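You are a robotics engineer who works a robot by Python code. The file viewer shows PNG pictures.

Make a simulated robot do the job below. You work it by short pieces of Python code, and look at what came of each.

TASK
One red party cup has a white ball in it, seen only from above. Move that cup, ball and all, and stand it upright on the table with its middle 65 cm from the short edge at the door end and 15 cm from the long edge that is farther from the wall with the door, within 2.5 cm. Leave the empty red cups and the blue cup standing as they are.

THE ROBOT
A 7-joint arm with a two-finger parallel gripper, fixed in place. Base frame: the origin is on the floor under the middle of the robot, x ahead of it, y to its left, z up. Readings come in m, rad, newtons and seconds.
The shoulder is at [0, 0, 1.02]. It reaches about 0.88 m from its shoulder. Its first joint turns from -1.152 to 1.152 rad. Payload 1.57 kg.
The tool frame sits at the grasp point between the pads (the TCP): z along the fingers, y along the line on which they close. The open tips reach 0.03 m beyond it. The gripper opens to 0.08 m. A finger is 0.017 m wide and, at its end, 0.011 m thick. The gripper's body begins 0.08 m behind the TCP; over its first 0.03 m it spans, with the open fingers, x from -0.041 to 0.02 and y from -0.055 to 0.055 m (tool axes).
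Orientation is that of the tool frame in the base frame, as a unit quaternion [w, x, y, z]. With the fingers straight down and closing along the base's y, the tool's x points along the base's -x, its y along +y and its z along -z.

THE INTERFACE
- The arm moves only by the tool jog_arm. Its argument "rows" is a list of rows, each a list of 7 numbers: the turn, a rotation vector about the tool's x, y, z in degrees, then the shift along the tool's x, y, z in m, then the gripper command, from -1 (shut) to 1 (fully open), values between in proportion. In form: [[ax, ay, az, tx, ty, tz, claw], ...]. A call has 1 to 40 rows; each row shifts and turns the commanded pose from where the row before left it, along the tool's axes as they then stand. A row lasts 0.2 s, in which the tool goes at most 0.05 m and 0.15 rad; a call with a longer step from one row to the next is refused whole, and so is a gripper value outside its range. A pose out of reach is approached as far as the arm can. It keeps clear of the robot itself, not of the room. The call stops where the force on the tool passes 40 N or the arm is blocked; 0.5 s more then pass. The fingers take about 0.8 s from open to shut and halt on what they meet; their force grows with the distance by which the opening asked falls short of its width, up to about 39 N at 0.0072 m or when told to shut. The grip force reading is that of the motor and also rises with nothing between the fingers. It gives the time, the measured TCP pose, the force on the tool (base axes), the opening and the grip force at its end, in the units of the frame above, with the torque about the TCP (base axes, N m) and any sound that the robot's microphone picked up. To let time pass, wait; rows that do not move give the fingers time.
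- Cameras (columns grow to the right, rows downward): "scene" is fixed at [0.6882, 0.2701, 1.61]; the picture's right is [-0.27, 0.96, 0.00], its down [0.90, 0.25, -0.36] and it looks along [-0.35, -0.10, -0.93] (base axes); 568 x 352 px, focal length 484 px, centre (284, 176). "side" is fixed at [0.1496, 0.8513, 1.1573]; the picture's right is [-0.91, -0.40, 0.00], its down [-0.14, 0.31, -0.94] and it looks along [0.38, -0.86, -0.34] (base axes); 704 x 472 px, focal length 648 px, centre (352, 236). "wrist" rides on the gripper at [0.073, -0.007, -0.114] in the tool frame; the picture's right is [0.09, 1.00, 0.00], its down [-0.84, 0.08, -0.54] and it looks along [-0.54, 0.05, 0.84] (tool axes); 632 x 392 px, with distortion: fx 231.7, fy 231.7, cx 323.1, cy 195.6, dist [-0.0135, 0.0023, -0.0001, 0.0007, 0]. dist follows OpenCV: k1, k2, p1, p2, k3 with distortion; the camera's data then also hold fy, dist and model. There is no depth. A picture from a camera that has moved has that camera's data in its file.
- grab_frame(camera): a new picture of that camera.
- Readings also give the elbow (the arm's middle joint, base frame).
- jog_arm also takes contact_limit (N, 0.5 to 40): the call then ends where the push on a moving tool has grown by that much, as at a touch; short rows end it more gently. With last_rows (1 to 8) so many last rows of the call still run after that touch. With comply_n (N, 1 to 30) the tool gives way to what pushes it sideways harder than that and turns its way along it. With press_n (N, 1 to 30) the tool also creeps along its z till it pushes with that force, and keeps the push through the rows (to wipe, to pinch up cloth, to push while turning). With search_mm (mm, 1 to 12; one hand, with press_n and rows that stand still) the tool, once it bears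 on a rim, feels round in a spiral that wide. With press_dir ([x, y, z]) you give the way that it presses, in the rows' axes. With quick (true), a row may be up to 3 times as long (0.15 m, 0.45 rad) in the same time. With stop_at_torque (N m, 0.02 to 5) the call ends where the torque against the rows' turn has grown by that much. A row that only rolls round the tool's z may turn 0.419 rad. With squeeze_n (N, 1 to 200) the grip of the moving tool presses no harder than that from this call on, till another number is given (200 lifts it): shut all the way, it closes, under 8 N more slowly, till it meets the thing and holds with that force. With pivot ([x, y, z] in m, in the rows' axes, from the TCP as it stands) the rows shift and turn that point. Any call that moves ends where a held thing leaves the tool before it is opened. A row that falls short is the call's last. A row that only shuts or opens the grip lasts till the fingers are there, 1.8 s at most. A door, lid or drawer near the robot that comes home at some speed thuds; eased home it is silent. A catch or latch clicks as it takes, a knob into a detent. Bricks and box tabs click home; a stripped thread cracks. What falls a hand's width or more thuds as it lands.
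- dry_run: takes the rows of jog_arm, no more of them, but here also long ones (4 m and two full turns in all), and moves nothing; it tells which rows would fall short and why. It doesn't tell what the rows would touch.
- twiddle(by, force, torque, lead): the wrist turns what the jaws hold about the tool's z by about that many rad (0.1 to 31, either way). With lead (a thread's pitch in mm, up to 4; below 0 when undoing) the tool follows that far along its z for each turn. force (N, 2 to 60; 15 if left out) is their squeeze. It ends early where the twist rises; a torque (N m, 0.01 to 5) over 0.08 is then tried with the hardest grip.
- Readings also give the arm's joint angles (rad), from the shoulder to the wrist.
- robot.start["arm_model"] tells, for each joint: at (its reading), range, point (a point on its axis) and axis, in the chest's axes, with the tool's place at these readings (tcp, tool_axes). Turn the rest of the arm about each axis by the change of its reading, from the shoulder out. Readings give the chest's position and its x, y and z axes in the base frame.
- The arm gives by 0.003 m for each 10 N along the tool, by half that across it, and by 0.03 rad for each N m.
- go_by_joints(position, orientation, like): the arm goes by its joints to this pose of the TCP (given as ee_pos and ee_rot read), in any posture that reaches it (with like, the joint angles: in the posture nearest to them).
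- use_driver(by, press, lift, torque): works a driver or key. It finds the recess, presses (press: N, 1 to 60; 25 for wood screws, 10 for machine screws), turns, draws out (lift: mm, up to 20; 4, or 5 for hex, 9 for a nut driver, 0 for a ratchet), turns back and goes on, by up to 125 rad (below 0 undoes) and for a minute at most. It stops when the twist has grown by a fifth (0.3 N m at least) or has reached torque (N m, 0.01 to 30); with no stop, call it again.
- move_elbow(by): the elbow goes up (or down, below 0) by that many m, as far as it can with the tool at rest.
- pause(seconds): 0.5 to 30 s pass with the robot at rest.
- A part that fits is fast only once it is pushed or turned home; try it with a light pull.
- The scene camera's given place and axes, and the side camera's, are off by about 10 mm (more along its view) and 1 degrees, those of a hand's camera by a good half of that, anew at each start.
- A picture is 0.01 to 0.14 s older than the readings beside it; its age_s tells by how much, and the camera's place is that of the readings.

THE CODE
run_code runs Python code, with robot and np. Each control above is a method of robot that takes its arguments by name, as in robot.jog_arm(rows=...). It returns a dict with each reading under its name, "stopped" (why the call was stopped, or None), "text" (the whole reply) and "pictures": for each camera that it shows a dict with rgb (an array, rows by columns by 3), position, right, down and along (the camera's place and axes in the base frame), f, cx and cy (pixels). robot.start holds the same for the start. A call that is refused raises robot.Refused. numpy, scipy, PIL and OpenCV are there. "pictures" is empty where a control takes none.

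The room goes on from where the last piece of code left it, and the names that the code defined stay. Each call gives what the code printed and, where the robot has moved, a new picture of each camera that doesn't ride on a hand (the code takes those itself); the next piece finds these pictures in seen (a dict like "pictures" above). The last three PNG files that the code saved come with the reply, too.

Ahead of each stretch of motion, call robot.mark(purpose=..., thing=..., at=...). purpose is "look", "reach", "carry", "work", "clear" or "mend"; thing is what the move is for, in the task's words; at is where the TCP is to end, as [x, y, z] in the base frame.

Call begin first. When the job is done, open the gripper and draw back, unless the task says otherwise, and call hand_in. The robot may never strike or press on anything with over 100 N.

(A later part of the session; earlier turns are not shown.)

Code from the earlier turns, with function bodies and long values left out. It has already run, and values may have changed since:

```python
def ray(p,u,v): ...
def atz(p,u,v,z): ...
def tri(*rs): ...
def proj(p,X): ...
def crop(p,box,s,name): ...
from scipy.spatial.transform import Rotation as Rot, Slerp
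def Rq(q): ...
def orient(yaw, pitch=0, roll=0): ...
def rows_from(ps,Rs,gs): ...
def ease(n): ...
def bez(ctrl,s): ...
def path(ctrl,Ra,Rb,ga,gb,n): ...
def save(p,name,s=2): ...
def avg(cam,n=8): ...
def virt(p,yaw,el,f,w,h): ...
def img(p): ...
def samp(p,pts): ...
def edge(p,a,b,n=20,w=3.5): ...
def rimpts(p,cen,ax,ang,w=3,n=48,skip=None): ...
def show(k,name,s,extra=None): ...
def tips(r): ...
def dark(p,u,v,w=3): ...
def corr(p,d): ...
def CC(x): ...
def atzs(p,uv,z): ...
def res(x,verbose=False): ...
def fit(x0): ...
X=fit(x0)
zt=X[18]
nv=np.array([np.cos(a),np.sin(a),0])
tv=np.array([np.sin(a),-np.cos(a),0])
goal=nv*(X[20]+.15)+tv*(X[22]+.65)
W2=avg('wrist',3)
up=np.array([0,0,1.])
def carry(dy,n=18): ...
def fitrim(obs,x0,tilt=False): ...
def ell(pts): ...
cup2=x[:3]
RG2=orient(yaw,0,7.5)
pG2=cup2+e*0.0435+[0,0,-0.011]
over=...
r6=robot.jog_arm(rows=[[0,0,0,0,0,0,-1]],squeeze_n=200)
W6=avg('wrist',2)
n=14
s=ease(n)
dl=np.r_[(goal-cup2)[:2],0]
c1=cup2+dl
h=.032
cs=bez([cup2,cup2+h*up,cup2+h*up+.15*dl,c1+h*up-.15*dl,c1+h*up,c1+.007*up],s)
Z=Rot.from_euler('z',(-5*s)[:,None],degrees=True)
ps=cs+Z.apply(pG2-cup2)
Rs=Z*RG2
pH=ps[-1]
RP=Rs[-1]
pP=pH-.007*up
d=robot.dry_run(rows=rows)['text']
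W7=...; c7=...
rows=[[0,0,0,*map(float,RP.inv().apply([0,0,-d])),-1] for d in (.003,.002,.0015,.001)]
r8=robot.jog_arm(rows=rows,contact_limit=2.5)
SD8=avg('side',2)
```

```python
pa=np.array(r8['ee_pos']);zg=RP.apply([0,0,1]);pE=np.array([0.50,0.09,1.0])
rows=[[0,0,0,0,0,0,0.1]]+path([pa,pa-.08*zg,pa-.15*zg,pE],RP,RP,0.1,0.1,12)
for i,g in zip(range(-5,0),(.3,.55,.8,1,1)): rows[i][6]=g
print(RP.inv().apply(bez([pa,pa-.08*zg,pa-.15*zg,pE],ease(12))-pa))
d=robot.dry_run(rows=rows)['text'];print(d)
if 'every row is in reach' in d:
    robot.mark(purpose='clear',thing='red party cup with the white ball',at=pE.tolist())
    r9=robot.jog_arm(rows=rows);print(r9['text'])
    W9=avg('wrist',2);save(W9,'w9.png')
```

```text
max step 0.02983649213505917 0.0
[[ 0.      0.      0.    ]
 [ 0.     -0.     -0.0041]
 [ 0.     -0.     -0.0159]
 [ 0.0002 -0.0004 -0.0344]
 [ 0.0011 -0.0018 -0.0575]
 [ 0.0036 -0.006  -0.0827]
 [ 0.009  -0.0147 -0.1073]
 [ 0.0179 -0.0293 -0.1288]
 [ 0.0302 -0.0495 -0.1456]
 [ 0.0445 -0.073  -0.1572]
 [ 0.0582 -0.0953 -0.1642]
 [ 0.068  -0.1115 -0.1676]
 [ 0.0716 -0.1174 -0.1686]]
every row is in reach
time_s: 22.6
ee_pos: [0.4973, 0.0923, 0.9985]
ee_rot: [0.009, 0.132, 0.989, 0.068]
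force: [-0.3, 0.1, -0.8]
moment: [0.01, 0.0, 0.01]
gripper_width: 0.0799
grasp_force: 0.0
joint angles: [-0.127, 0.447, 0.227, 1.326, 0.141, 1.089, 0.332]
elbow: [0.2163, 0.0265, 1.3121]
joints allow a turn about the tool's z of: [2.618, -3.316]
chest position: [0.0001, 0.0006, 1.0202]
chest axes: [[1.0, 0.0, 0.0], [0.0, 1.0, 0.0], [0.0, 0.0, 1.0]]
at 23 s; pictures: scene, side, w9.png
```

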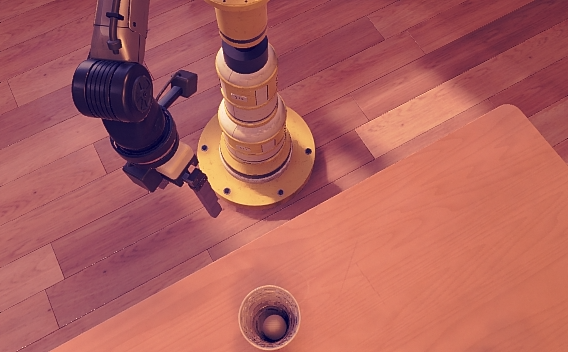

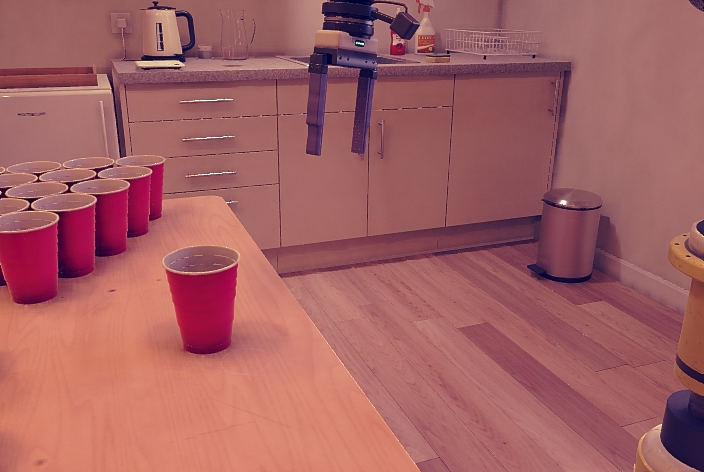

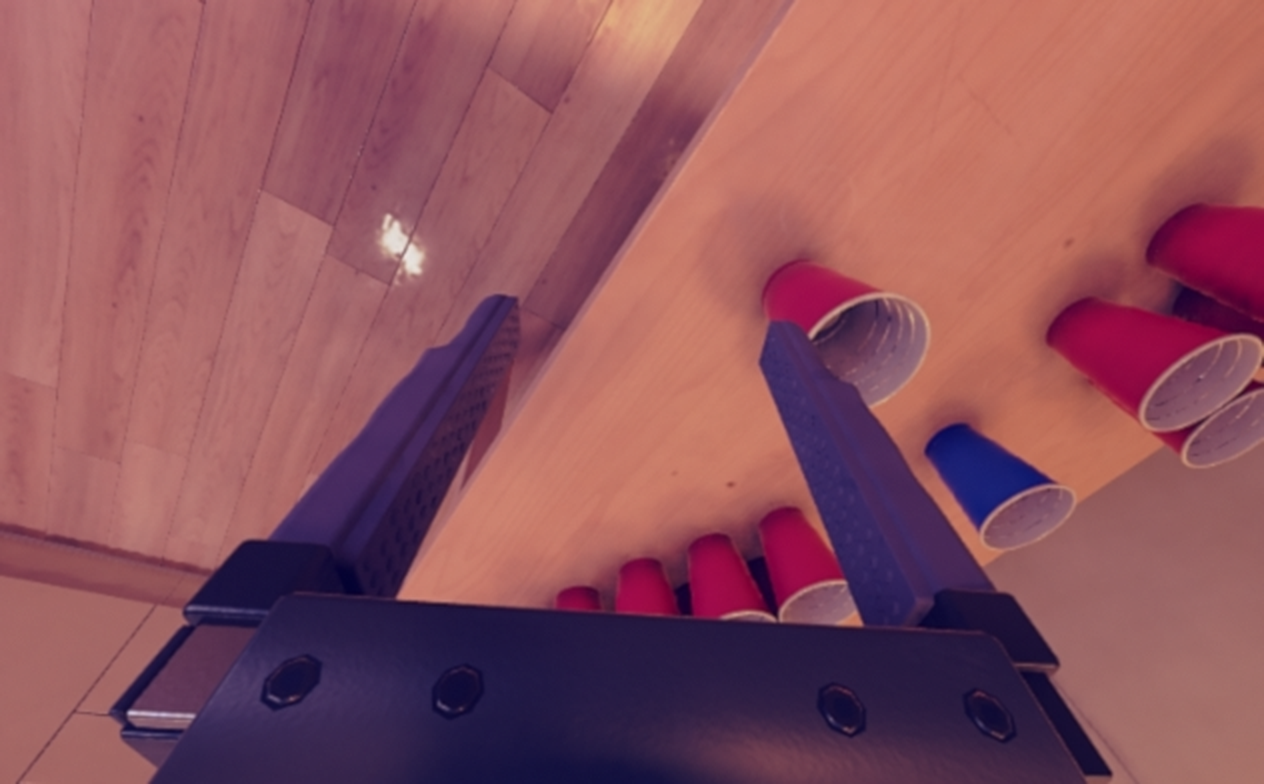

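```python
SC9=avg('scene',3);SD9=avg('side',3)
o1=(corr(SC9,X[:6]),rimpts(SC9,(269.5,318),(60,64),0));o2=(corr(SD9,X[6:12]),rimpts(SD9,(201,259.5),(77,28),-4))
x,e=fitrim([o1,o2],c7,True);print(x,e)
print('from door end',x[:3]@tv-X[22],'from near long edge',x[:3]@nv-X[20],'tilt deg',np.degrees(np.hypot(*x[4:])))
# cross-check of the edges in hand pictures that were not in the fit
print(atzs(corr(W2,X[12:18]),edge(W2,(530,286),(626,185),8),zt)@tv-X[22])
print(atzs(corr(W7,X[12:18]),edge(W7,(100,306),(200,20),8),zt)@nv-X[20])
```

```text
((269.4477844238281, 317.5262451171875), (60.793601989746094, 63.20643615722656), 6.902832984924316)
((201.27655029296875, 259.20245361328125), (27.68195343017578, 76.7152099609375), 85.42597961425781)
[ 0.6135  0.243   0.8561  0.0457 -0.004   0.0089] 0.5653529755402369
from door end 0.6524090209340052 from near long edge 0.145665782600661 tilt deg 0.5589451795718621
8 0.07
[-0.0045 -0.0049 -0.0044 -0.0043 -0.0042 -0.0039 -0.0039 -0.0037]
8 0.29
[-0.0023 -0.0019 -0.002  -0.0018 -0.0017 -0.0018 -0.0016 -0.0016]
at 23 s; pictures: none, as the robot has not moved
```

Request:
hand_in()

```text
Handed in.
```

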